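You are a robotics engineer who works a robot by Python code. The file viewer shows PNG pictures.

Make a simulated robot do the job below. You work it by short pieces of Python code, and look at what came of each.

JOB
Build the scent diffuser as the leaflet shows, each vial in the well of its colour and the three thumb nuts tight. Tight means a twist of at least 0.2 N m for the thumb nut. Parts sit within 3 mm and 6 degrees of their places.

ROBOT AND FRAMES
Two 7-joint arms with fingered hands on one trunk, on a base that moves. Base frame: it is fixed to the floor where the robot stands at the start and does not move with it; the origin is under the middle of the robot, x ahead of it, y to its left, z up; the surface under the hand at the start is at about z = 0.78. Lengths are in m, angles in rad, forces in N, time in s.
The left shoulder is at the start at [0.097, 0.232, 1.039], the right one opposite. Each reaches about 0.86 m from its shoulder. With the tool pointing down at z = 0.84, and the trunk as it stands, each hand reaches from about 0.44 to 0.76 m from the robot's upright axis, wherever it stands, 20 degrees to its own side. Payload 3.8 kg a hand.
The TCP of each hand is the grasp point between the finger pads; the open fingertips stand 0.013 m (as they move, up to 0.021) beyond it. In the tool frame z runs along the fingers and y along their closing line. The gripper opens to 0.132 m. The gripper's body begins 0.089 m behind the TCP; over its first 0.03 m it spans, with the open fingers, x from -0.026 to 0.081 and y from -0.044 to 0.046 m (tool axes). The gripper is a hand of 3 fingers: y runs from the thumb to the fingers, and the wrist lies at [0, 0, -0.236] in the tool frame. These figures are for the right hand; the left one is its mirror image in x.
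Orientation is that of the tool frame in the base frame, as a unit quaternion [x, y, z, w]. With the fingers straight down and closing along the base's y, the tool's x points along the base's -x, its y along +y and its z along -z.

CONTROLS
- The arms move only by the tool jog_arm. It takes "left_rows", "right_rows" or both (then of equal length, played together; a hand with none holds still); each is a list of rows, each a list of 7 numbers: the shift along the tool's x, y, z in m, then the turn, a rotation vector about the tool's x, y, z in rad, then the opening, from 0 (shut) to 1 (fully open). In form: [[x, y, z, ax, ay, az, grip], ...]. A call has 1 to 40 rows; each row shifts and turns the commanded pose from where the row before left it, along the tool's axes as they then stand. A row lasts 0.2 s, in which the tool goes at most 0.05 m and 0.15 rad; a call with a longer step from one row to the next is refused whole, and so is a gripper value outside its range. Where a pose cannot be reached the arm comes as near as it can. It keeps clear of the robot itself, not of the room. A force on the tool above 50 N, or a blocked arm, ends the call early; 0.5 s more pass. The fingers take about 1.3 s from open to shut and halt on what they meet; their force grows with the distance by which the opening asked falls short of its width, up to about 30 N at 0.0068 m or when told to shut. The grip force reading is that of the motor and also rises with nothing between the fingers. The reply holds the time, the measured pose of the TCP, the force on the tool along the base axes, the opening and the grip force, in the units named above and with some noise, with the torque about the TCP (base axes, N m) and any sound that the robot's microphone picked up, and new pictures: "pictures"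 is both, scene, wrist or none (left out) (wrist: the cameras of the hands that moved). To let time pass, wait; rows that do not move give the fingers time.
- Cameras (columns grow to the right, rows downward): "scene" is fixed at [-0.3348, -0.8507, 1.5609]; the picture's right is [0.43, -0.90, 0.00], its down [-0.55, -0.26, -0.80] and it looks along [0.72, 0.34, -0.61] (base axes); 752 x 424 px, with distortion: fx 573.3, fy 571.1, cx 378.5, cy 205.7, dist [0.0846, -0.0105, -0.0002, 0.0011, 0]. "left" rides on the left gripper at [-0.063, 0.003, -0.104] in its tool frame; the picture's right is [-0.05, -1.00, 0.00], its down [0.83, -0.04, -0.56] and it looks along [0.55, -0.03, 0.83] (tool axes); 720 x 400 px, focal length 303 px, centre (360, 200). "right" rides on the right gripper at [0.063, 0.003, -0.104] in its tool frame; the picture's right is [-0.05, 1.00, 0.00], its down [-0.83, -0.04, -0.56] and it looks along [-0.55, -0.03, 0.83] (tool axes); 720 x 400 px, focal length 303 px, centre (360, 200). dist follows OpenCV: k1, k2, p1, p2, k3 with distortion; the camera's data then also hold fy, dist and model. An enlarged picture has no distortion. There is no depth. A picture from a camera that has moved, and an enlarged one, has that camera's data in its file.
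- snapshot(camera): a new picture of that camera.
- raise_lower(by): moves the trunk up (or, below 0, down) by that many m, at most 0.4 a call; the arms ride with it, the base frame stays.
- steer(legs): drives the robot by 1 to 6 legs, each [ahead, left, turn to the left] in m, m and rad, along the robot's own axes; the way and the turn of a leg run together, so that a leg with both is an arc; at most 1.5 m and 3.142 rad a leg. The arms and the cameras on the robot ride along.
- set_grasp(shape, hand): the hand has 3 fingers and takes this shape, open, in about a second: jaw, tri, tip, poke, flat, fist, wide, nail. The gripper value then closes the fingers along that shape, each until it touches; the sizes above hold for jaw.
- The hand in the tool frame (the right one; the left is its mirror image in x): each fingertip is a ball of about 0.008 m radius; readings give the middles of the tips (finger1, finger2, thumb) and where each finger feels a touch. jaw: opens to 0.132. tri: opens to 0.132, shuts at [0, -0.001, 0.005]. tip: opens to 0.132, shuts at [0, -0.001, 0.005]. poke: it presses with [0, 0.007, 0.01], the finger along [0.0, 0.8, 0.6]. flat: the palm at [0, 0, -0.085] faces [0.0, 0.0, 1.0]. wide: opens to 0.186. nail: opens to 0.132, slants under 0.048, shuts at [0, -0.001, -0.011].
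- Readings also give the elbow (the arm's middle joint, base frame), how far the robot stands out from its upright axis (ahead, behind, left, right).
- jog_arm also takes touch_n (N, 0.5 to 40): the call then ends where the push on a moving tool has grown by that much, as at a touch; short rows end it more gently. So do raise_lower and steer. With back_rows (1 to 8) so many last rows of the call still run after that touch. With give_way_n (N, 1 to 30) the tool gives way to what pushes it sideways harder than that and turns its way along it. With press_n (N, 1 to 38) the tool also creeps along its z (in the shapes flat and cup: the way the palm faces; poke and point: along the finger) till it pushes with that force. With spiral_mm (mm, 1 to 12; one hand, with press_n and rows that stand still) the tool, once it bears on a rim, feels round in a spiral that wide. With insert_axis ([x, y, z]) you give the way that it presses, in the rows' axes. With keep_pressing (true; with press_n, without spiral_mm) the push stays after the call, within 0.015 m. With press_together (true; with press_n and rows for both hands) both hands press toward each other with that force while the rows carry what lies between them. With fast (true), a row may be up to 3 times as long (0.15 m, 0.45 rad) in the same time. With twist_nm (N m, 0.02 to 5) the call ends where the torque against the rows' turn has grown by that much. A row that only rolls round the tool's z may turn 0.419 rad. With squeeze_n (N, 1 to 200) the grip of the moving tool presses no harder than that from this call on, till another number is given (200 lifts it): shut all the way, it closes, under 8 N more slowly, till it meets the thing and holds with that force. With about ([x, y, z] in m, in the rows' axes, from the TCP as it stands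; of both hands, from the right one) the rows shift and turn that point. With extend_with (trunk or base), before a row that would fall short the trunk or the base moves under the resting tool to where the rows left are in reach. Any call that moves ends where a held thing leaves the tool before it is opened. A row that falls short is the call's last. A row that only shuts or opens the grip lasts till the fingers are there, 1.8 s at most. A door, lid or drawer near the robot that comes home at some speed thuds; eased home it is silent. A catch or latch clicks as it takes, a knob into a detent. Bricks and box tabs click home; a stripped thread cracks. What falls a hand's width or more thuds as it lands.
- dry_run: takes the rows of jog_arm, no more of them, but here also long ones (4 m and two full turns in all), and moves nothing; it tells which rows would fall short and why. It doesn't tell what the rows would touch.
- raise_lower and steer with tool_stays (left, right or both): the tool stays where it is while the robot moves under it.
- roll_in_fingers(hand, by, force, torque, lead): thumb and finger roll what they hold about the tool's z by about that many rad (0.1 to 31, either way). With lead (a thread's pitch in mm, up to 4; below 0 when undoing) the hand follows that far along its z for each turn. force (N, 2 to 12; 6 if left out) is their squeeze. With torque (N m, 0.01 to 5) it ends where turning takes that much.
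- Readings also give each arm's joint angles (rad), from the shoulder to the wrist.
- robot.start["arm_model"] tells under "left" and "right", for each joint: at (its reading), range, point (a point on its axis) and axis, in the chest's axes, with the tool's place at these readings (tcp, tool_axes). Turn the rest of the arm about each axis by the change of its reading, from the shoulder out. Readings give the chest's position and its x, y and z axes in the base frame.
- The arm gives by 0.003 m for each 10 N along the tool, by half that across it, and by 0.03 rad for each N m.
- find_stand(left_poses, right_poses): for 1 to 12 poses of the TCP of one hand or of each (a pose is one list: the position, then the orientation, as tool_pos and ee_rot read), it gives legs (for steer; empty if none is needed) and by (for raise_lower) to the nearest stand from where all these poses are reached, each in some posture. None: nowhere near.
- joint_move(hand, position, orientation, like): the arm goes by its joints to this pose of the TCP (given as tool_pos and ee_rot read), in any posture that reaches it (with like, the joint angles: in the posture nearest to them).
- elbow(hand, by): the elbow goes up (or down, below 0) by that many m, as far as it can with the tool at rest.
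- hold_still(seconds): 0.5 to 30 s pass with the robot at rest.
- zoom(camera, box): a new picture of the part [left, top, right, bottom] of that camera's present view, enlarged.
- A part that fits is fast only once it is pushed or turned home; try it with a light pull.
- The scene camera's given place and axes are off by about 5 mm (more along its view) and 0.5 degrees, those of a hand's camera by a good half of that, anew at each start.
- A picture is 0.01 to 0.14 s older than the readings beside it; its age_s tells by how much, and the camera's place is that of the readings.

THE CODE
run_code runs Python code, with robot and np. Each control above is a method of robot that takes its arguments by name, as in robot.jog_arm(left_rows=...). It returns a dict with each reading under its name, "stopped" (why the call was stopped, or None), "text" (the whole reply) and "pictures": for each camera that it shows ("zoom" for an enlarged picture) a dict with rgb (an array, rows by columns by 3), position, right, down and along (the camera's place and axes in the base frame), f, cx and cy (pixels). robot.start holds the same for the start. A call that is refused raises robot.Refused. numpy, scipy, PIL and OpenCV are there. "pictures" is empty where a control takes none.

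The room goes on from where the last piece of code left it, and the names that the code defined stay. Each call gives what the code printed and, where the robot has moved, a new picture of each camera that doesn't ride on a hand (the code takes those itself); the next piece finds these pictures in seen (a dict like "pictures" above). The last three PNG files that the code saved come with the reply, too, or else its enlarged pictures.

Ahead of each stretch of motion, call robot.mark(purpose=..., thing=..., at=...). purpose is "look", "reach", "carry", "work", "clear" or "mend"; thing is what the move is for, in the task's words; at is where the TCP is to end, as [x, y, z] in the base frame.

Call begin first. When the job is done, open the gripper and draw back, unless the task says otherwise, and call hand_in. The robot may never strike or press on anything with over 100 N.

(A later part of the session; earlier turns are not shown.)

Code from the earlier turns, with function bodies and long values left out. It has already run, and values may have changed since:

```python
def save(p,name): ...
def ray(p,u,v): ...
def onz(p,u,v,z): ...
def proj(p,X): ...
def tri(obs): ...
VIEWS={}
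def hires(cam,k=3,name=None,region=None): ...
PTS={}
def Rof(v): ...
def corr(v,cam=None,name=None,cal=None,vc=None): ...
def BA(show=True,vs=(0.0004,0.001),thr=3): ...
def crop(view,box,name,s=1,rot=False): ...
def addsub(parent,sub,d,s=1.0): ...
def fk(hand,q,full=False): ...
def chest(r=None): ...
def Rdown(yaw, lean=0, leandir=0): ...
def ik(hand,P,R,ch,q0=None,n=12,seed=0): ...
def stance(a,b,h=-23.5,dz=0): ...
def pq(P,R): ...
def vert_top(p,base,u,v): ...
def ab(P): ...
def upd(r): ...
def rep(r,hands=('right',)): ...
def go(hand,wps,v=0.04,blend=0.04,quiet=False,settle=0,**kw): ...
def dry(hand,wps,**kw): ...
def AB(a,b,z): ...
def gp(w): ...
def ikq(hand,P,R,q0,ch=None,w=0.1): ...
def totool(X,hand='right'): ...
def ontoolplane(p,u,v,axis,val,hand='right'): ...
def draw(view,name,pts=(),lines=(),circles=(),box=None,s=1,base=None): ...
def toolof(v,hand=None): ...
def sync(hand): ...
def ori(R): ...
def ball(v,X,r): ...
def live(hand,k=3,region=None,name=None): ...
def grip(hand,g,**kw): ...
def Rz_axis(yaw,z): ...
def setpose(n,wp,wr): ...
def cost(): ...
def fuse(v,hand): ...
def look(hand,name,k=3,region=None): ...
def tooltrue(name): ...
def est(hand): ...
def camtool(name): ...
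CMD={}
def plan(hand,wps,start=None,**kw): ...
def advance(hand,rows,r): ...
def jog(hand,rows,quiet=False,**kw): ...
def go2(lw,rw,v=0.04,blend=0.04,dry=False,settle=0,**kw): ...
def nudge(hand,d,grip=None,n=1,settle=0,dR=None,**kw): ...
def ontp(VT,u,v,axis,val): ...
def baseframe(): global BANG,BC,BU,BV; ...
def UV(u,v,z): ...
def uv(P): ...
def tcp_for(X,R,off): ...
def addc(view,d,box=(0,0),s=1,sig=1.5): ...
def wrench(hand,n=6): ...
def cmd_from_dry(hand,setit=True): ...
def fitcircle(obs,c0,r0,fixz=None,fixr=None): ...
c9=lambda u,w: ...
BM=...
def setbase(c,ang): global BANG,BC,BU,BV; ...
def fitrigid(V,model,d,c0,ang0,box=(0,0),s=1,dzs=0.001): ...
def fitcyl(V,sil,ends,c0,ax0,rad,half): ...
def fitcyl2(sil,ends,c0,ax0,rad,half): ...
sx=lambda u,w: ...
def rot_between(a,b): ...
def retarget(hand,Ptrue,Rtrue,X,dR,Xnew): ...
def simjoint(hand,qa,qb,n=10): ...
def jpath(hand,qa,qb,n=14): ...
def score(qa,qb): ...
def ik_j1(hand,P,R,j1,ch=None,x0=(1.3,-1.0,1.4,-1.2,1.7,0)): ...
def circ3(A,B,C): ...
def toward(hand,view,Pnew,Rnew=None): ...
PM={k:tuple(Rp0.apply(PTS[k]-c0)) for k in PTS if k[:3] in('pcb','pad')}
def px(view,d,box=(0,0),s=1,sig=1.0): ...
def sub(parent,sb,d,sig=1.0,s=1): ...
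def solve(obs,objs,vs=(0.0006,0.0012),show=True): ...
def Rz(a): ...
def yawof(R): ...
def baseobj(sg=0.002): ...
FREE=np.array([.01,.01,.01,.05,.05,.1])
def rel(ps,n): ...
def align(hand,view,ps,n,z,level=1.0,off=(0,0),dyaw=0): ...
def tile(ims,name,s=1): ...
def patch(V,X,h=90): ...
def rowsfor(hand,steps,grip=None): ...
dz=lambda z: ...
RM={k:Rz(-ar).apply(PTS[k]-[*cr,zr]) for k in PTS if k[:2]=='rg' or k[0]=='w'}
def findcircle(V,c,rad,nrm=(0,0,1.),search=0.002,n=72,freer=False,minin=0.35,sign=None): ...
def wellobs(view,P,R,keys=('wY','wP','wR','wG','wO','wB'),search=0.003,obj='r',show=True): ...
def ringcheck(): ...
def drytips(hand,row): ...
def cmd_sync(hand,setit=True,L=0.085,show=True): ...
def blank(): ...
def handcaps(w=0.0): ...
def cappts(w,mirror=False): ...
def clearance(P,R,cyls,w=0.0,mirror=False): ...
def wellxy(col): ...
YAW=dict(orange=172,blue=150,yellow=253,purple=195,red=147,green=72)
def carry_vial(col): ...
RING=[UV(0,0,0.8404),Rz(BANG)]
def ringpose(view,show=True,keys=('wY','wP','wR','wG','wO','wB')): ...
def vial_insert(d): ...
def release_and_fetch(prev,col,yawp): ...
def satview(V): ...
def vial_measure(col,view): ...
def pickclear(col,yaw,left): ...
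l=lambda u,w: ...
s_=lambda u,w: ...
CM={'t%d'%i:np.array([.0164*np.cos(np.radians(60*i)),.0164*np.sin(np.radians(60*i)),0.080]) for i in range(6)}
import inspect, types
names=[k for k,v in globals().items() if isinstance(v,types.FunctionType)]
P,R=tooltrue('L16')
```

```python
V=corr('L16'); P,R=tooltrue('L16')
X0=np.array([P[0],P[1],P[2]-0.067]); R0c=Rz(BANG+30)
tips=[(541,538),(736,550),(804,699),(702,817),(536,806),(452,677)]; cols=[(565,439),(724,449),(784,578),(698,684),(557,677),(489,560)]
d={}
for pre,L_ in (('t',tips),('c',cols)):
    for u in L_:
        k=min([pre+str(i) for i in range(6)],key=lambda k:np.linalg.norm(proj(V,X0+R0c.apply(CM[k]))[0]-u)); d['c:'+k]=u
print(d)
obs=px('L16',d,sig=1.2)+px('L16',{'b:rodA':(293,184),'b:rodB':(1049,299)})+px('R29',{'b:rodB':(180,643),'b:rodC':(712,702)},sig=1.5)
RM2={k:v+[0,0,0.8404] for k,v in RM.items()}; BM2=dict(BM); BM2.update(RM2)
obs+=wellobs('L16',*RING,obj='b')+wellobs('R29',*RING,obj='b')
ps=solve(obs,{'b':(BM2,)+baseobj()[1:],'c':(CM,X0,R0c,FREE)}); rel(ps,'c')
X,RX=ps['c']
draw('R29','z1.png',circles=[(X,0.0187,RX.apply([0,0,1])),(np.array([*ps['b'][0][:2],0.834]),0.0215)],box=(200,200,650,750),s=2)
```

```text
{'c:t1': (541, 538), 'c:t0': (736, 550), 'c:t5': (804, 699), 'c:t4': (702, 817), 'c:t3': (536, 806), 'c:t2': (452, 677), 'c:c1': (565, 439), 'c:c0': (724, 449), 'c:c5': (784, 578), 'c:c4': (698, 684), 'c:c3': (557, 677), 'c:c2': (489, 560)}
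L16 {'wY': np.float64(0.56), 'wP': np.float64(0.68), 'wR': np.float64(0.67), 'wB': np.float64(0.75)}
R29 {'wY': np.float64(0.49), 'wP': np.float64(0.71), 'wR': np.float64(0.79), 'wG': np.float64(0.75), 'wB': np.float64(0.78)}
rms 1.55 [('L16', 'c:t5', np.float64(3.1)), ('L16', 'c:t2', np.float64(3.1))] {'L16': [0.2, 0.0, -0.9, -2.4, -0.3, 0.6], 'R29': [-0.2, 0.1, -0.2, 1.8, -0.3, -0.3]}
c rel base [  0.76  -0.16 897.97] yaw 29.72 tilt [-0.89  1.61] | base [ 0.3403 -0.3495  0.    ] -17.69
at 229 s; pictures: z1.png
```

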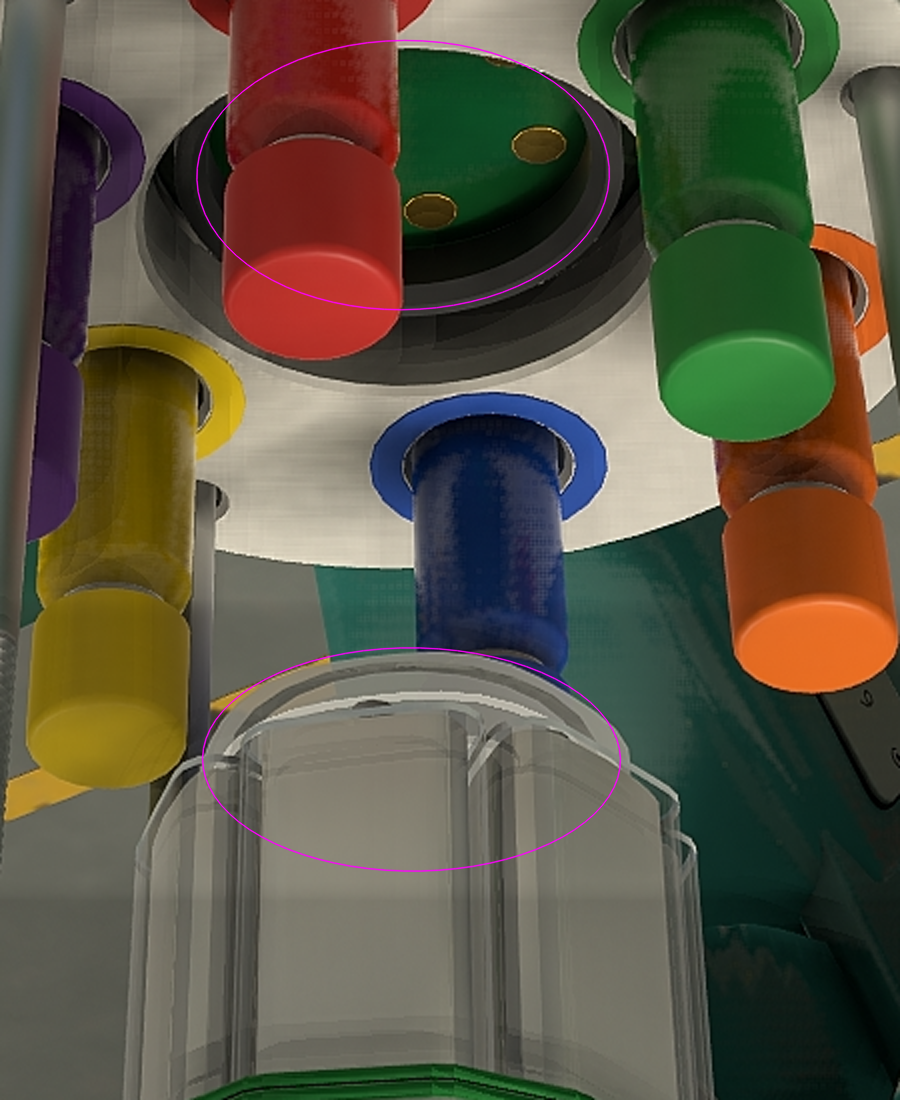

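```python
Pn,Rn=align('left','L16',ps,'c',0.842,level=0.7,dyaw=30); print(Pn,ori(Rn),CMD['left'][0],ori(CMD['left'][1]))
robot.mark(purpose='carry',thing='wick cage',at=[float(Pn[0]),float(Pn[1]),0.893])
r=go('left',[(Pn+[0,0,0.03],Rn,None,0.014),(Pn,None,None,0.010)],blend=0.01,touch_n=4)
v=look('left','L17',4,(200,20,520,260)); save(v,'z1.png')
v=look('right','R30',6,(300,90,430,240)); save(v,'z2.png')
```

```text
[ 0.34   -0.3497  0.909 ] yaw 132.92 z [-0.0045  0.022  -0.9997] [ 0.3404 -0.3486  0.965 ] yaw 132.63 z [-0.  0. -1.]
stopped: None | t 231.9
 left P [ 0.3392 -0.3497  0.9103] yaw 133.1 zaxis [-0.003  0.018 -1.   ] F [0.1, -0.3, 0.6] T [-0.03, 0.01, 0.04] gap 0.0412 gf 8.1 q [2.48, 0.19, -1.38, 1.13, -1.24, 1.61, 1.06]
 note: left joints allow a turn about the tool's z of: [4.014, -2.269]
at 232 s; pictures: scene, z1.png, z2.png
```

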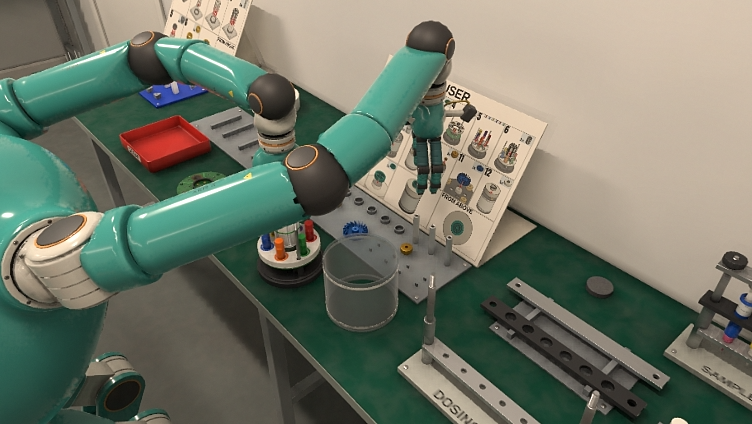

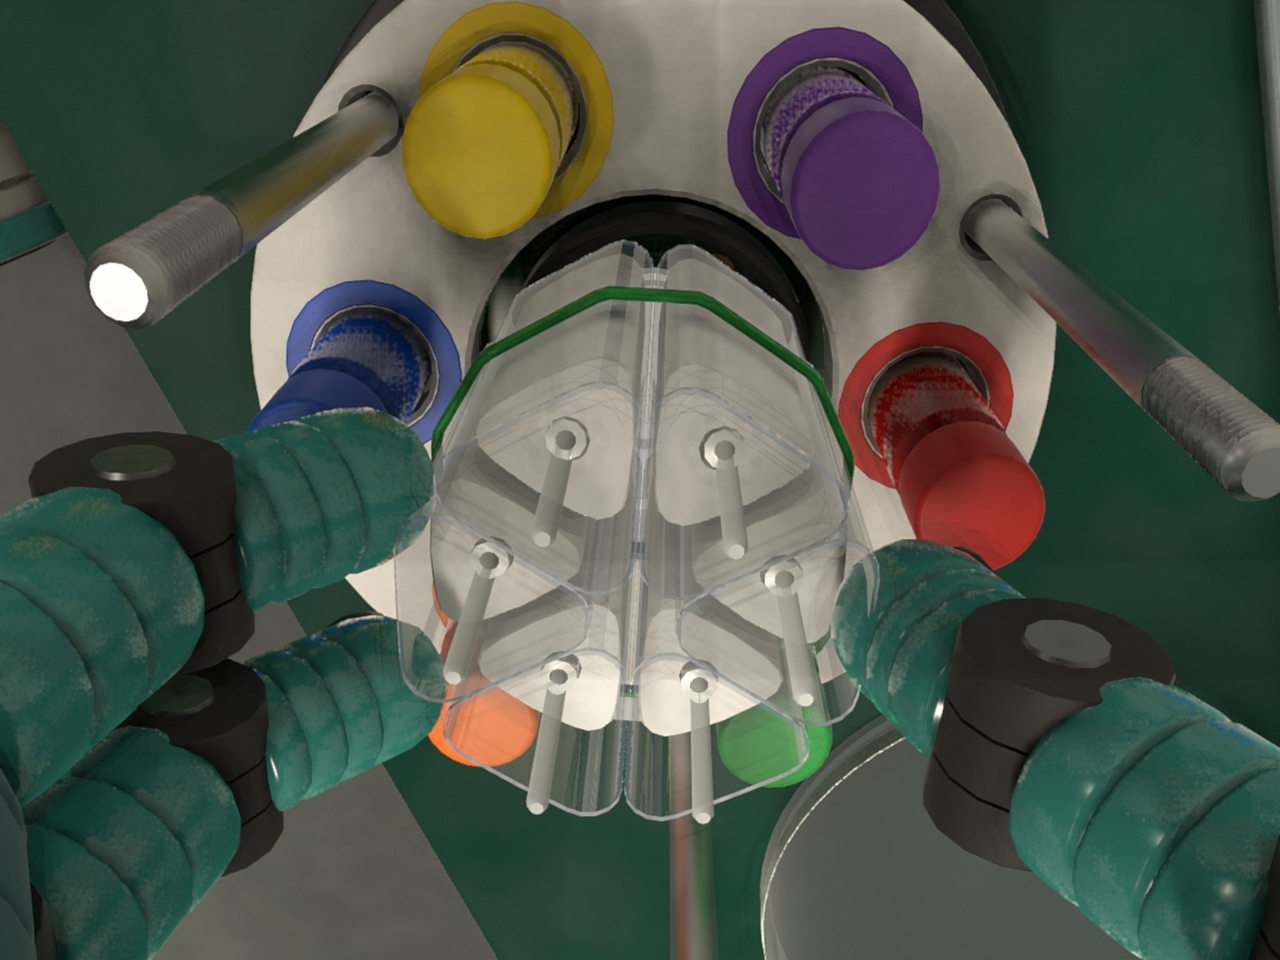

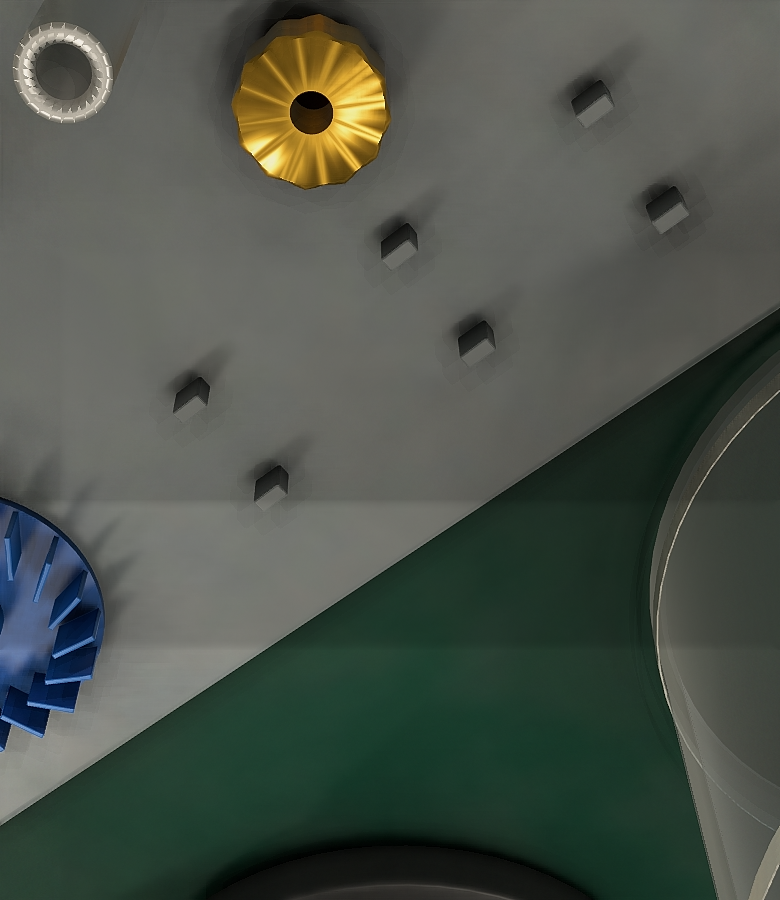

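```python
v29=VIEWS['R29']; reg29=(360-v29['cx']/6,200-v29['cy']/6); print(reg29)
r=jog('left',rowsfor('left',[dz(-0.004)]*3+[dz(-0.002)]*5),touch_n=4); print(r['text'][:600]); print(est('left')[0])
x0,y0=int(reg29[0]),int(reg29[1])
v=look('right','R30',6,(x0,y0,x0+130,y0+150)); save(v,'z2.png')
v=look('left','L17',4,(200,20,520,260)); save(v,'z1.png')
```

```text
(300.0, 250.0)
stopped: stopped in row 8 (left hand): the force on the tool changed by as much as was asked; the commanded pose now lies on the row's line, as far along as the tool got | t 234.2
 left P [ 0.3408 -0.3488  0.8928] yaw 133.1 zaxis [-0.003  0.018 -1.   ] F [0.6, 0.2, 1.1] T [-0.01, 0.02, 0.01] gap 0.0413 gf 8.0 q [2.46, 0.19, -1.4, 1.15, -1.25, 1.59, 1.07]
 note: left joints allow a turn about the tool's z of: [4.014, -2.269] / stopped in row 8 (left hand): the force on the tool changed by as much as was asked; the commanded pose now lies on the row's line, as far along as the tool got
clock: 234.2
left_tool_pos: [0.3408, -0.3488, 0.8928]
left_ee_rot: [-0.367, 0.93, 0.009, 0.002]
left_force: [0.6, 0.2, 1.1]
left_wrist_torque: [-0.01, 0.02, 0.01]
left_finger_gap: 0.0413
left_finger_force: 8.0
left_shape: jaw
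left_fingertips: [[-0.0121, 0.0277, 0.0053], [0.0121, 0.0276, 0.0052], [0.0, -0.0294, 0.0034]]
left_touch: [[-0.0093, 0.0225, 0.0052], [0.0073, 0.0231, 0.005], [-0.0006, -0.0233, 0.0039]]
left_joint angles: [2.457, 0.19, -1.4, 1.15, -1.255, 1.587, 1.066]
left_elbow: [0.4049, -0.0613, 1.1201]
right_tool_pos: [0.47, -0.563, 0.9812]
right_ee_rot: [0.875, -0.484, 0.0, 0.0]
ri
[ 0.34   -0.3491  0.893 ]
at 234 s; pictures: scene, z2.png, z1.png
```

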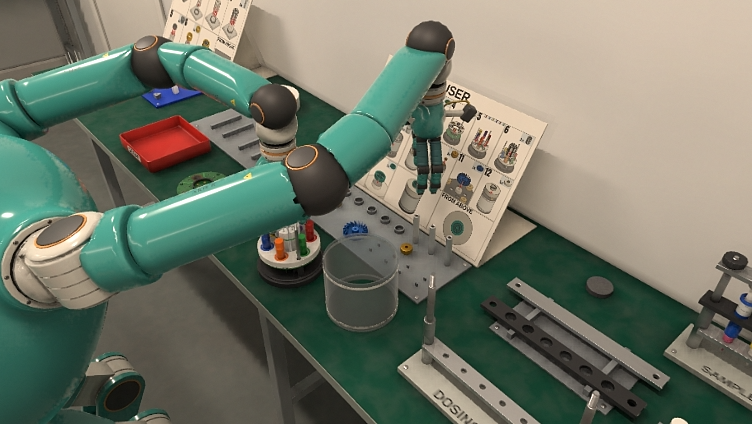

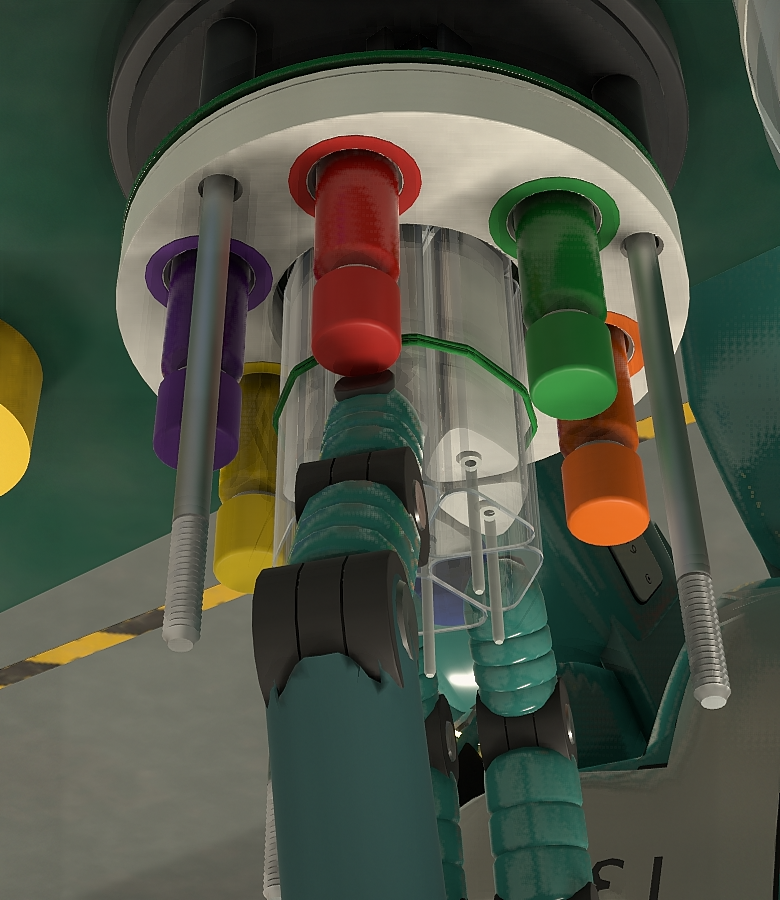

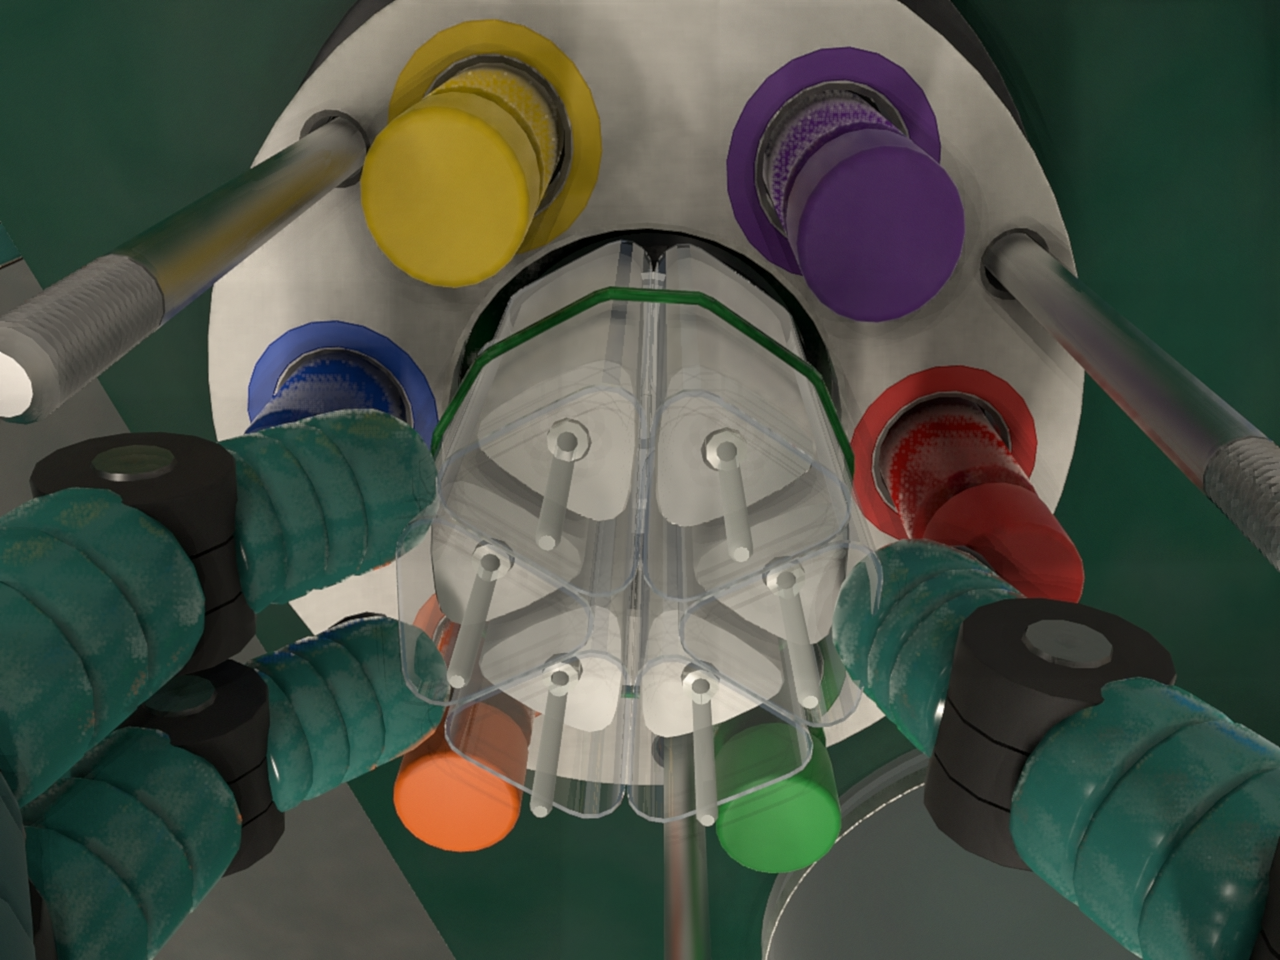

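```python
print(YAW)
v=look('right','R31',4,(180,20,540,300)); V=corr('R31')
cs=[]
for k in ['sp1','sp2','sp3']:
    f=findcircle(V,PTS[k],0.0055,search=0.002,freer=True); print(k,None if f is None else ((f[0]-PTS[k])*1000,f[1],f[2])); cs.append((PTS[k],0.0055))
cs+=[(np.array([0.3055,-0.5195,0.8925]),0.065),(PTS['nut3'],0.0125)]
draw('R31','z1.png',circles=cs)
```

```text
{'orange': 172, 'blue': 150, 'yellow': 253, 'purple': 195, 'red': 147, 'green': 72}
sp1 (array([-0.0605, -0.9052,  0.    ]), np.float64(0.005652862185613607), np.float64(0.8472222222222222))
sp2 (array([-0.2051, -0.7334,  0.    ]), np.float64(0.005645958766474054), np.float64(0.8333333333333334))
sp3 (array([ 0.5303, -1.5575,  0.    ]), np.float64(0.006089866047980836), np.float64(0.3333333333333333))
at 234 s; pictures: z1.png
```

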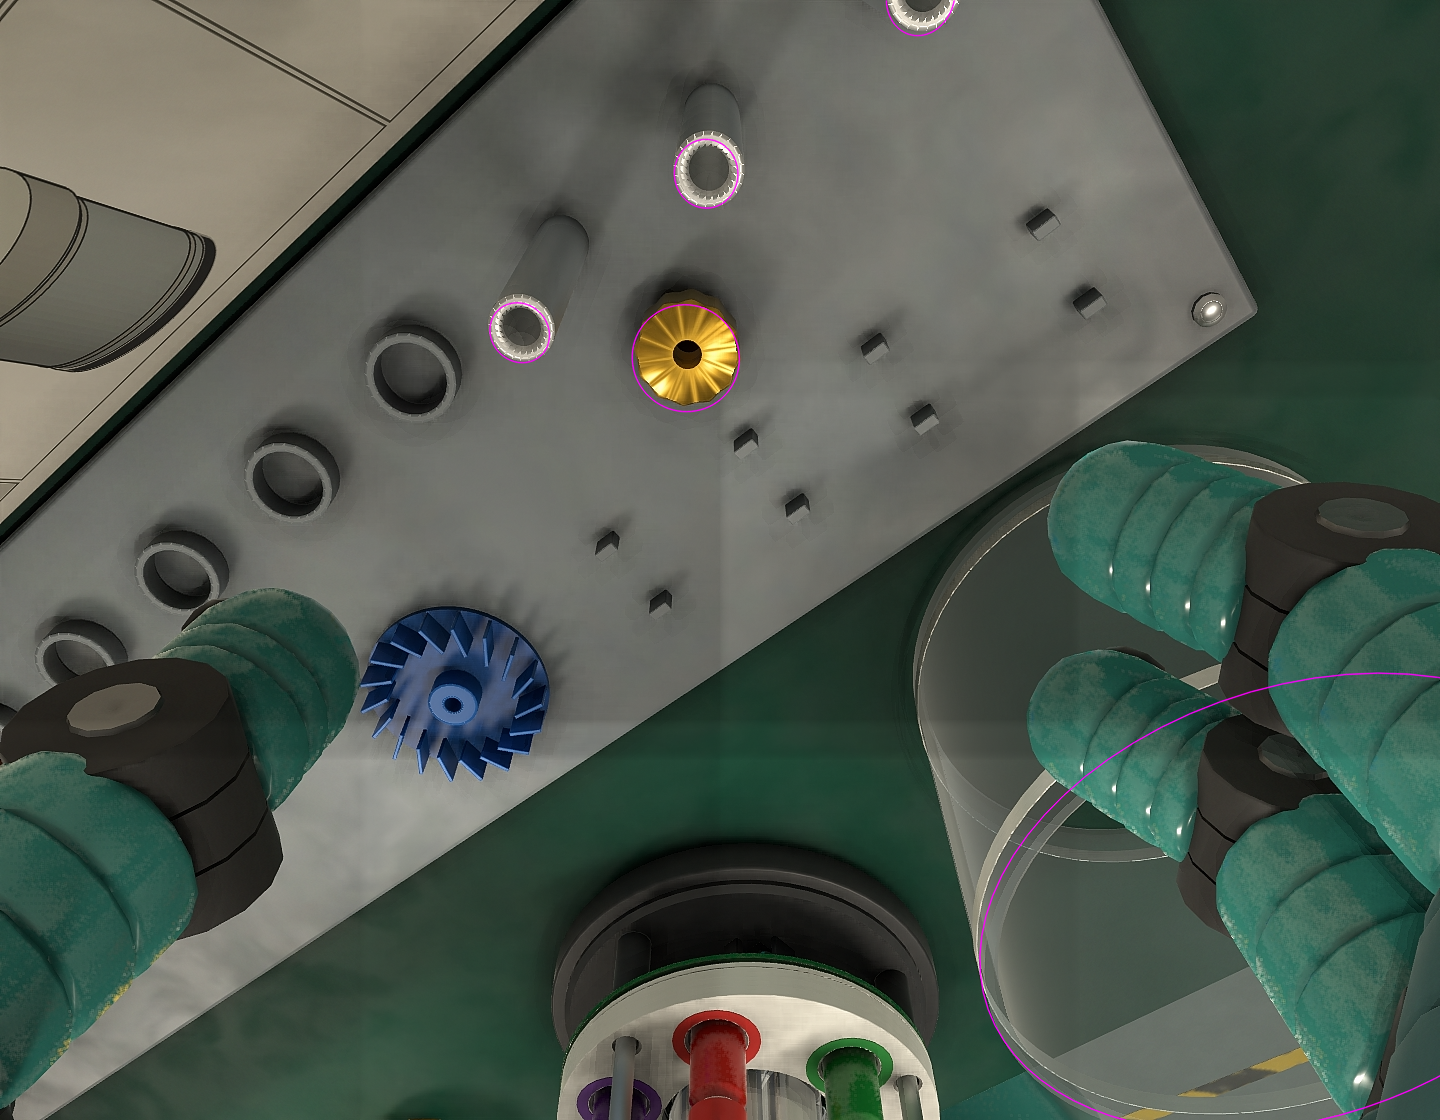

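```python
v,_=hires('scene',2,'S5'); V=corr('S5')
save(dict(rgb=v['rgb'][:, :1500]),'z1.png')
Ff=onz(V,478*2,267*2,0.78); print('foot',ab(Ff))
o,dd=ray(V,547*2,123*2); t=(ab(Ff)[1]-ab(o)[1])/(ab(o+dd)[1]-ab(o)[1]); Tt=o+t*dd; print('top',ab(Tt),Tt[2])
def leafclear(P,R,w=0.0,mirror=False):
    X,Rr=cappts(w,mirror); W=P+R.apply(X); a=np.array([ab(p)[0] for p in W]); n=np.array([-(Tt[2]-0.78),ab(Tt)[0]-ab(Ff)[0]]); n/=np.linalg.norm(n)
    return ((a-ab(Ff)[0])*n[0]+(W[:,2]-0.78)*n[1]-Rr).min()
ROD={k:UV(*BM['rod'+k]) for k in 'ABC'}
def diffcyls(skip=None,sp=()):
    c=[(*wellxy(k)[:2],0.877,0.008) for k in YAW]+[(BC[0],BC[1],0.894,0.025),(BC[0],BC[1],0.906,0.0175)]
    c+=[(*ROD[k][:2],0.9293,0.003) for k in 'ABC' if k!=skip]+[(*ROD[k][:2],0.908,0.006) for k in sp]
    return c
for yaw in (150,170,180,190,200,212,230,250,270):
    R=Rdown(yaw); s=''
    P=PTS['sp1']-R.apply([0,.003,-.003]); s+='leaf %.3f nb %.3f |'%(leafclear(P,R,0.004),clearance(P,R,[(*PTS['sp2'][:2],0.8545,0.006)],0.004))
    for k in 'ABC':
        P=np.array([*ROD[k][:2],0.908])-R.apply([0,.003,-.003]); s+=' %s %.3f'%(k,clearance(P,R,diffcyls(k,[j for j in 'ABC' if j!=k]),0.0))
    print(yaw,s)
```

```text
foot [ 0.7205 -0.4307]
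top [ 0.8684 -0.4307] 1.0453613657697933
150 leaf 0.037 nb 0.024 | A 0.012 B -0.001 C 0.012
170 leaf 0.038 nb 0.017 | A 0.013 B 0.000 C 0.013
180 leaf 0.040 nb 0.014 | A 0.010 B -0.001 C 0.011
190 leaf 0.044 nb 0.010 | A 0.008 B -0.001 C 0.008
200 leaf 0.048 nb 0.005 | A 0.006 B 0.000 C 0.006
212 leaf 0.052 nb 0.000 | A 0.004 B 0.003 C 0.004
230 leaf 0.056 nb -0.003 | A 0.001 B 0.005 C 0.002
250 leaf 0.052 nb 0.001 | A -0.001 B 0.009 C 0.003
270 leaf 0.048 nb -0.002 | A 0.001 B 0.015 C 0.007
at 234 s; pictures: z1.png
```

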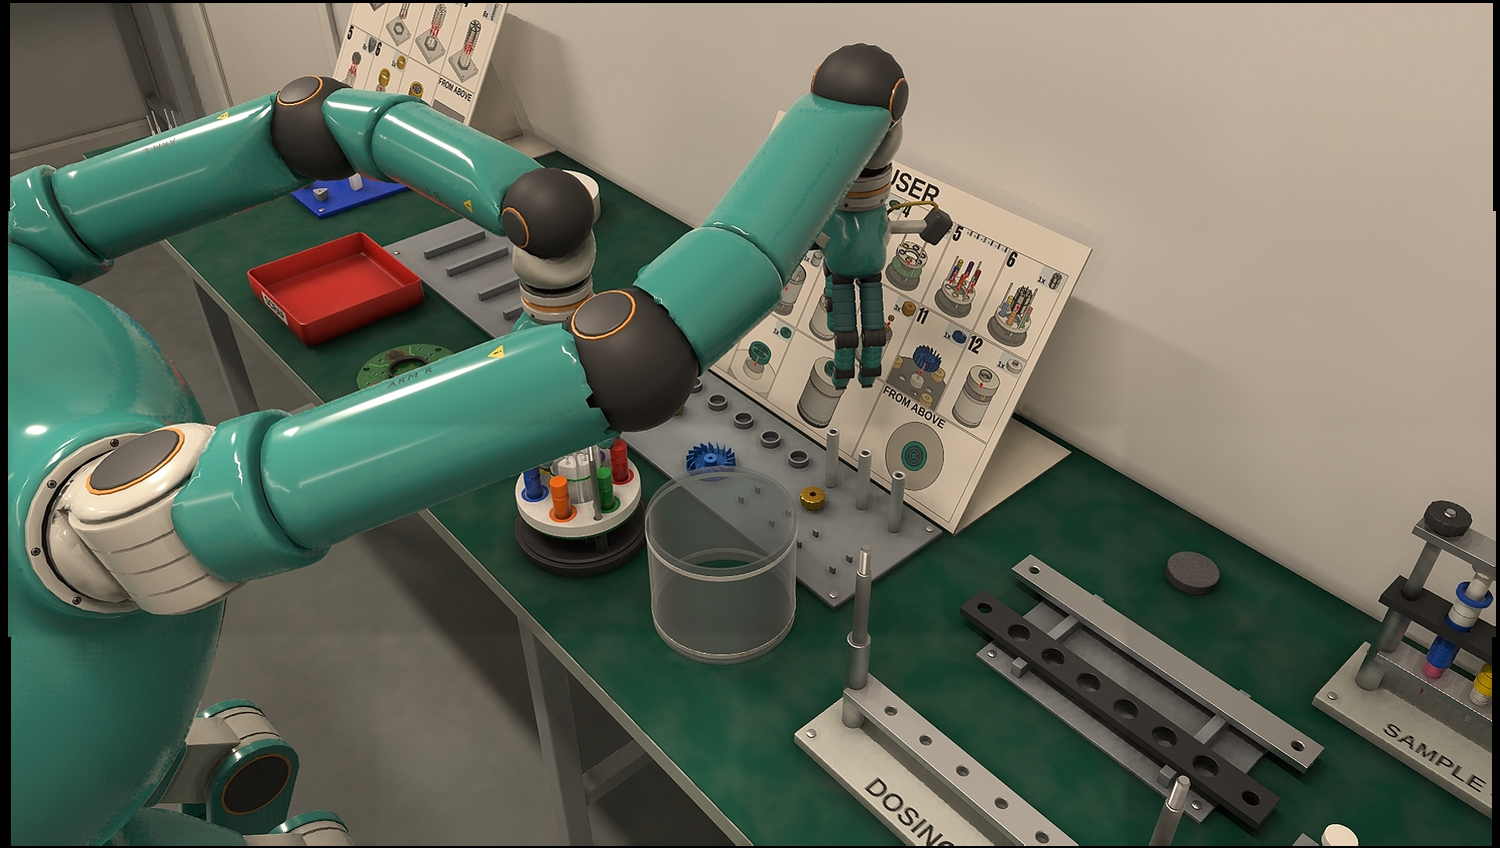

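```python
cmd_sync('left'); Pc,Rc=CMD['left']
Pw=np.array([0.485,-0.215,1.0])
robot.mark(purpose='clear',thing='wick cage',at=Pw.tolist())
jog('left',[[0]*6+[gp(.054)]],quiet=True)
r=go('left',[(Pc+[0,0,0.014],None,None,0.012),(np.array([Pc[0],Pc[1],0.995]),Rdown(132),None),(Pw,Rdown(128),gp(.10))],blend=[0,0.03],v=0.04)
Rv=Rdown(175); Pv=PTS['sp1']+[0,-0.0004,0]-Rv.apply([0,.003,-.003])
robot.mark(purpose='reach',thing='spacer tube',at=Pv.tolist())
r=go('right',[(Pv+[0,0,0.06],Rv,gp(.022)),(Pv+[0,0,0.012],None,None,0.02),(Pv,None,gp(.018),0.006)],blend=[0.03,0],settle=1)
v=look('right','Rt',4,(270,90,450,250)); V=corr('Rt'); P,R=tooltrue('Rt')
f=findcircle(V,P+R.apply([0,.003,-.003]),0.0057,search=0.003,minin=0.4,freer=True); print('top in tool',R.inv().apply(f[0]-P),f[1:]); save(v,'z1.png')
v=look('left','L18',5,(290,250,430,400)); save(v,'z2.png')
```

```text
cmd [ 0.3394 -0.3496  0.8915] yaw 132.81 z [-0.0049  0.0211 -0.9998] n 13 res 0.34 | was [ 0.34   -0.3491  0.893 ] yaw 133.06 z [-0.0028  0.0177 -0.9998]
stopped: None | t 238.1
 left P [ 0.4869 -0.2141  0.9997] yaw 128.1 zaxis [-0.001 -0.004 -1.   ] F [-0.1, 0.5, 0.1] T [0.0, 0.0, 0.01] gap 0.0974 gf 0.1 q [2.46, 0.7, -1.29, 1.35, -1.22, 1.79, 0.74]
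 note: left joints allow a turn about the tool's z of: [3.665, -2.618]
stopped: None | t 240.4
 right P [ 0.5044 -0.5444  0.853 ] yaw 174.9 zaxis [ 0.     0.003 -1.   ] F [0.6, 0.4, 0.9] T [0.0, -0.03, -0.02] gap 0.0162 gf 0.0 q [2.08, 1.1, -1.39, 1.04, -1.43, 1.62, 0.09]
 note: right joints allow a turn about the tool's z of: [2.967, -2.967]
top in tool [ 0.0016  0.0032 -0.003 ] (np.float64(0.006093205756802685), np.float64(0.75))
at 240 s; pictures: scene, z1.png, z2.png
```

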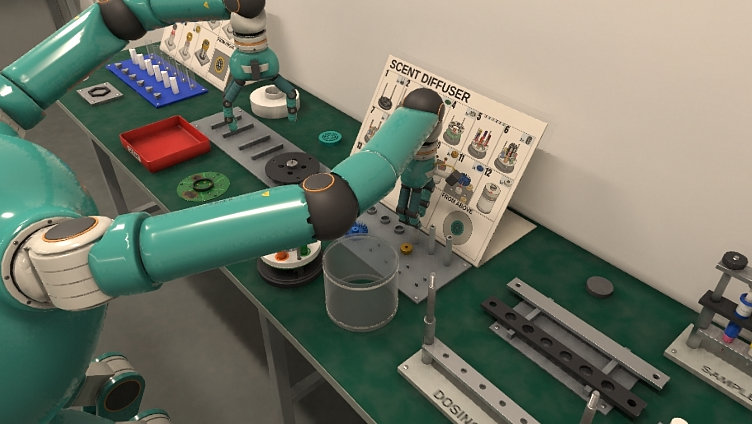

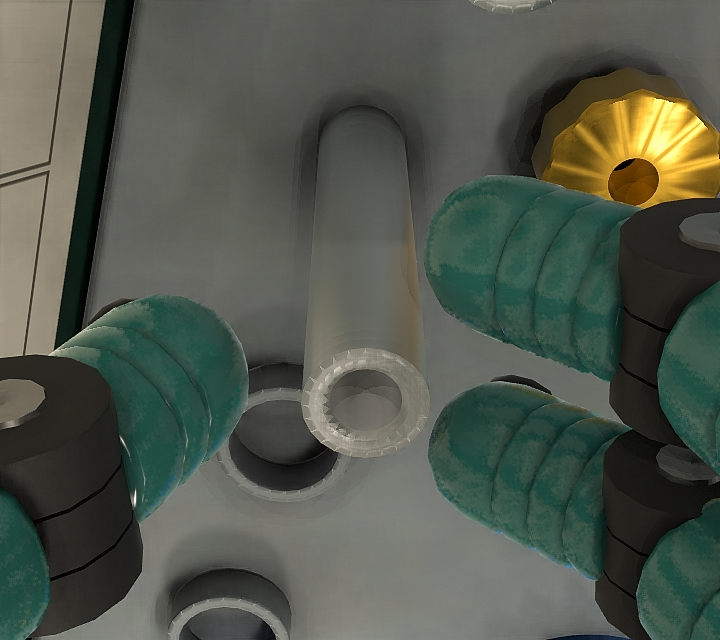

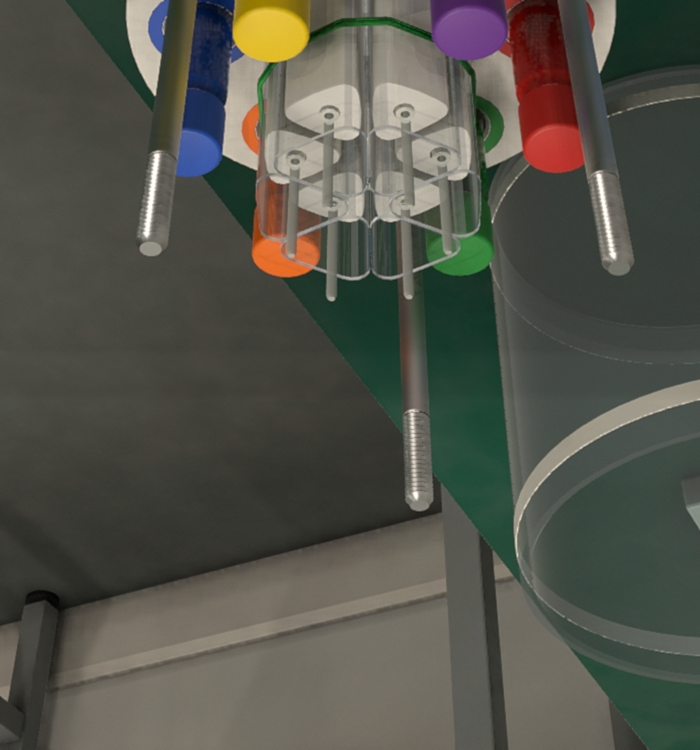

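```python
print(P,CMD['right'][0])
r=jog('right',[[0.0007,0,0.0005,0,0,0,gp(.0005)],[0]*6+[gp(.0005)]]); print(r['right_fingertips'],r.get('right_touch'))
v=look('right','Rt',4,(270,90,450,250)); save(v,'z1.png')
```

```text
[ 0.5036 -0.5446  0.8528] [ 0.5025 -0.5459  0.8518]
stopped: None | t 241.8
 right P [ 0.5055 -0.5446  0.8505] yaw 174.9 zaxis [ 0.     0.003 -1.   ] F [3.9, -0.3, 0.7] T [-0.02, 0.0, 0.02] gap 0.0001 gf 29.8 q [2.08, 1.1, -1.39, 1.03, -1.43, 1.61, 0.09]
 note: right joints allow a turn about the tool's z of: [2.967, -2.967]
[[0.0118, -0.0022, -0.0003], [-0.0122, -0.0009, -0.0003], [-0.0004, 0.0026, -0.0009]] [None, [-0.0052, 0.0165, -0.0072], None]
at 242 s; pictures: scene, z1.png
```

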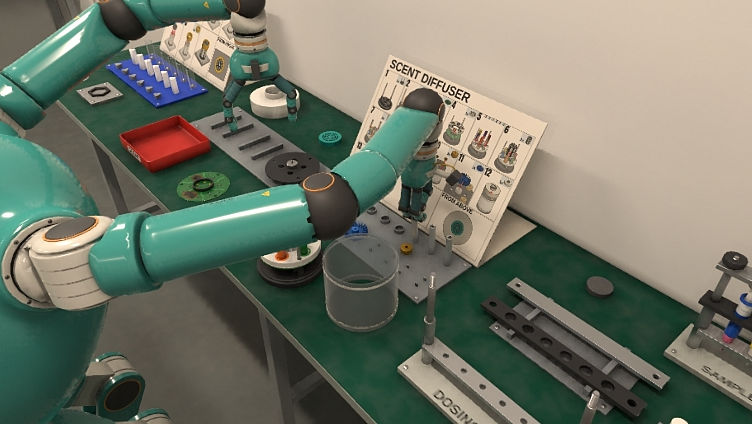

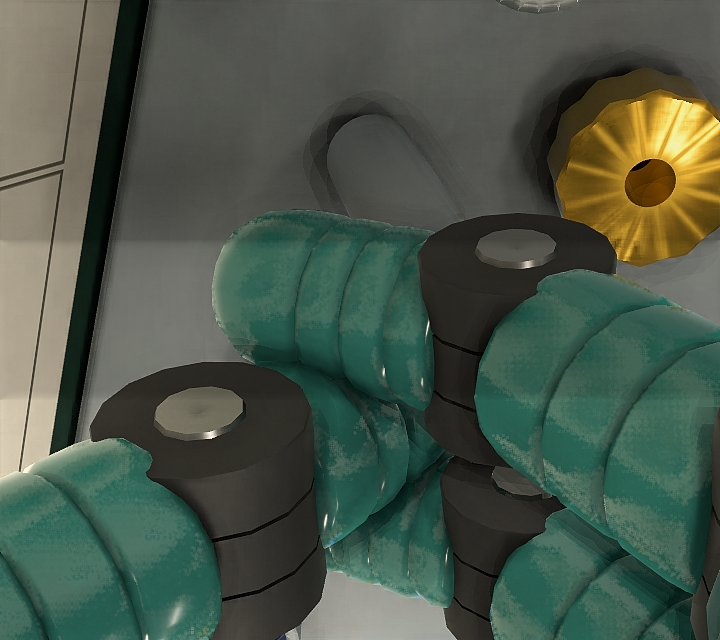

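```python
v,_=hires('scene',6,'S6',(380,180,470,270)); save(v,'z1.png')
v=look('left','L19',5,(560,150,720,400)); save(v,'z2.png')
v=look('right','Rt2',6,(320,100,440,260)); save(v,'z3.png')
```

```text
at 242 s; pictures: z1.png, z2.png, z3.png
```

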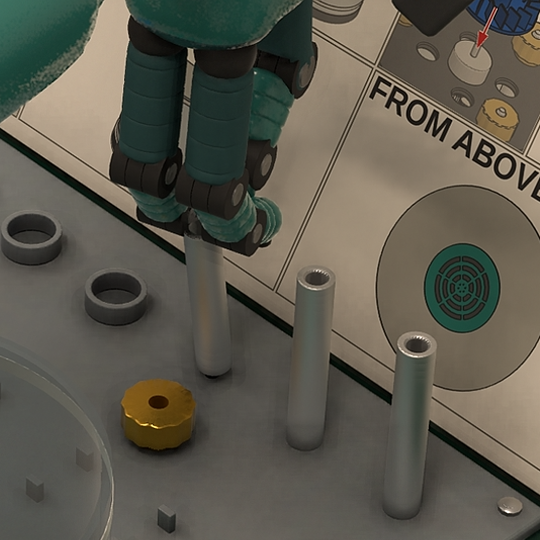

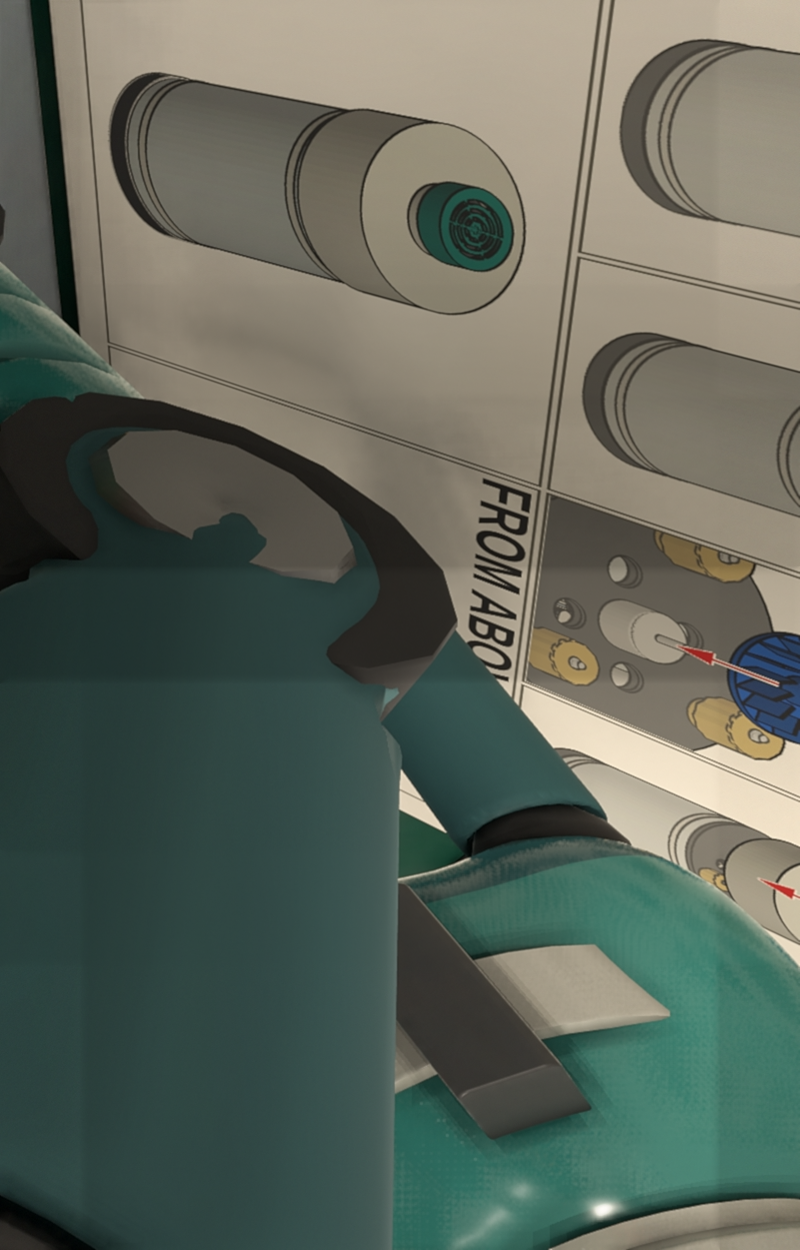

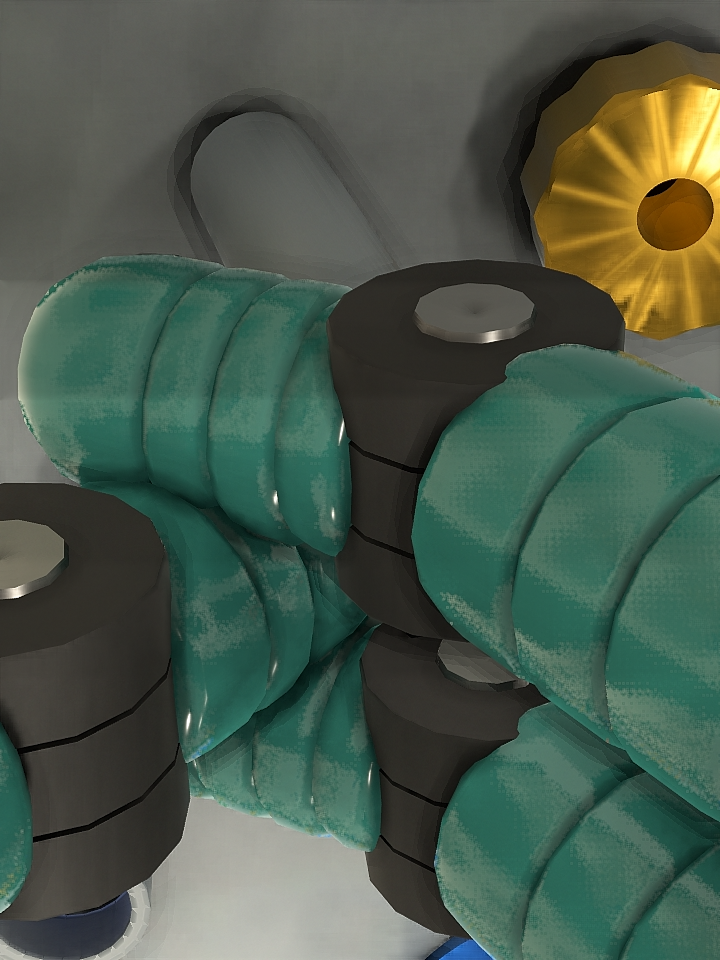

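```python
robot.mark(purpose='mend',thing='spacer tube',at=CMD['right'][0].tolist())
rows=[[0,-0.0015,0,0,0,0,gp(w)] for w in (0.006,0.010,0.014,0.018)]+[[0]*6+[gp(.018)]]
r=jog('right',rows); print(r['right_fingertips'],r.get('right_touch'))
v=look('right','Rt',4,(270,90,450,250)); save(v,'z1.png')
v,_=hires('scene',6,'S6',(380,180,470,270)); save(v,'z2.png')
```

```text
stopped: None | t 243.3
 right P [ 0.5147 -0.5452  0.8549] yaw 175.0 zaxis [ 0.003  0.003 -1.   ] F [13.6, -1.6, 5.0] T [0.07, 0.19, 0.02] gap 0.0187 gf 0.0 q [2.09, 1.06, -1.39, 0.97, -1.43, 1.62, 0.06]
 note: right joints allow a turn about the tool's z of: [2.967, -2.967]
[[0.0124, 0.0134, 0.0044], [-0.0121, 0.0133, 0.0043], [0.0003, -0.0187, 0.0036]] [[0.0064, 0.0281, -0.0037], [-0.0055, 0.0301, -0.0039], None]
at 243 s; pictures: scene, z1.png, z2.png
```

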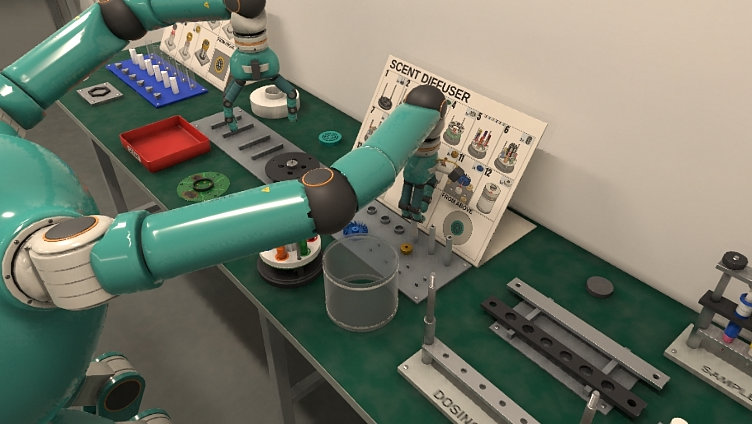

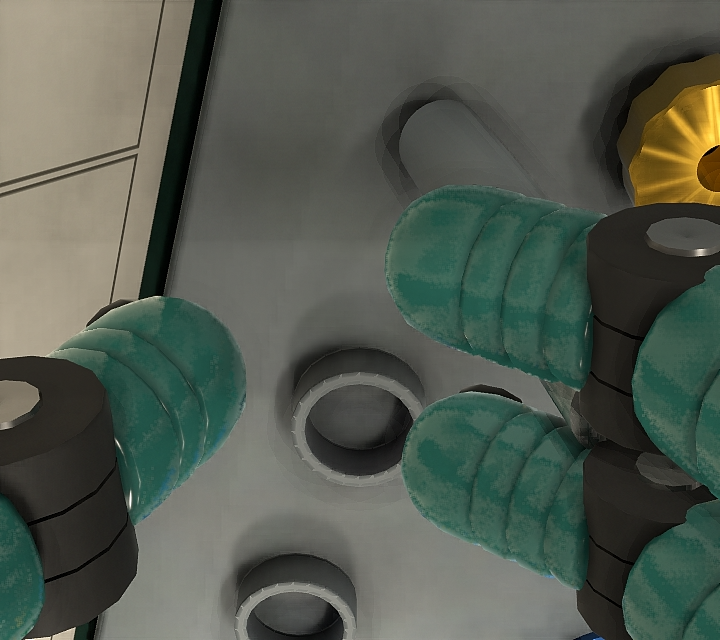

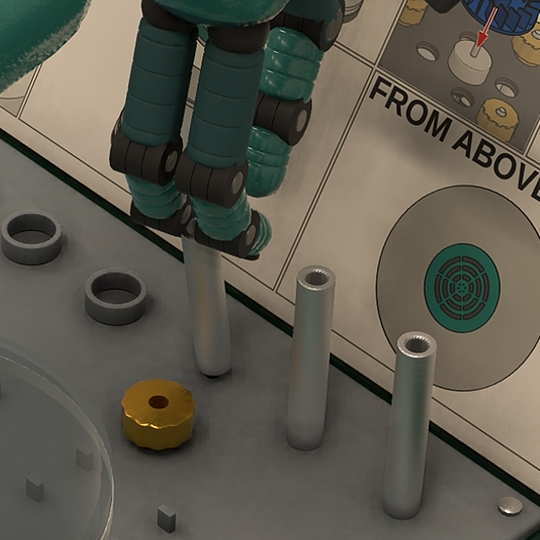

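```python
robot.mark(purpose='mend',thing='spacer tube',at=(CMD['right'][0]+[0.004,0,0.022]).tolist())
rows=[[0,-0.002,-0.003,0,0,0,gp(.018)]]*2+[[0,0,-0.004,0,0,0,gp(.018)]]*4+[[0]*6+[gp(.018)]]*2
r=jog('right',rows); print(r['text'][-300:]); print(r['right_fingertips'],r.get('right_touch'))
v=look('right','Rt',4,(270,70,470,250)); save(v,'z1.png')
v,_=hires('scene',6,'S6',(380,180,470,270)); save(v,'z2.png')
```

```text
stopped: None | t 245.2
 right P [ 0.5145 -0.5467  0.8725] yaw 174.7 zaxis [-0.001  0.001 -1.   ] F [0.0, 0.9, 0.0] T [-0.04, 0.0, -0.02] gap 0.0186 gf 0.1 q [2.12, 1.05, -1.38, 0.94, -1.43, 1.66, 0.05]
 note: right joints allow a turn about the tool's z of: [2.967, -2.967]
bout the tool's z of: [2.967, -2.967]
trunk travel left (down, up): [-0.322, 0.16]
robot x, y, heading: [0.019, -0.0019, -0.403]
stands out: [0.73, 0.284, 0.318, 0.449]
chest position: [0.066, -0.0242, 1.0227]
chest axes: [[0.7881, -0.3336, -0.5173], [0.3898, 0.9209, 0.0], [0.4764, -0.2016, 0.8558]]
[[0.0126, 0.0178, 0.0042], [-0.0131, 0.0173, 0.0054], [0.0003, -0.0187, 0.0036]] None
at 246 s; pictures: scene, z1.png, z2.png
```

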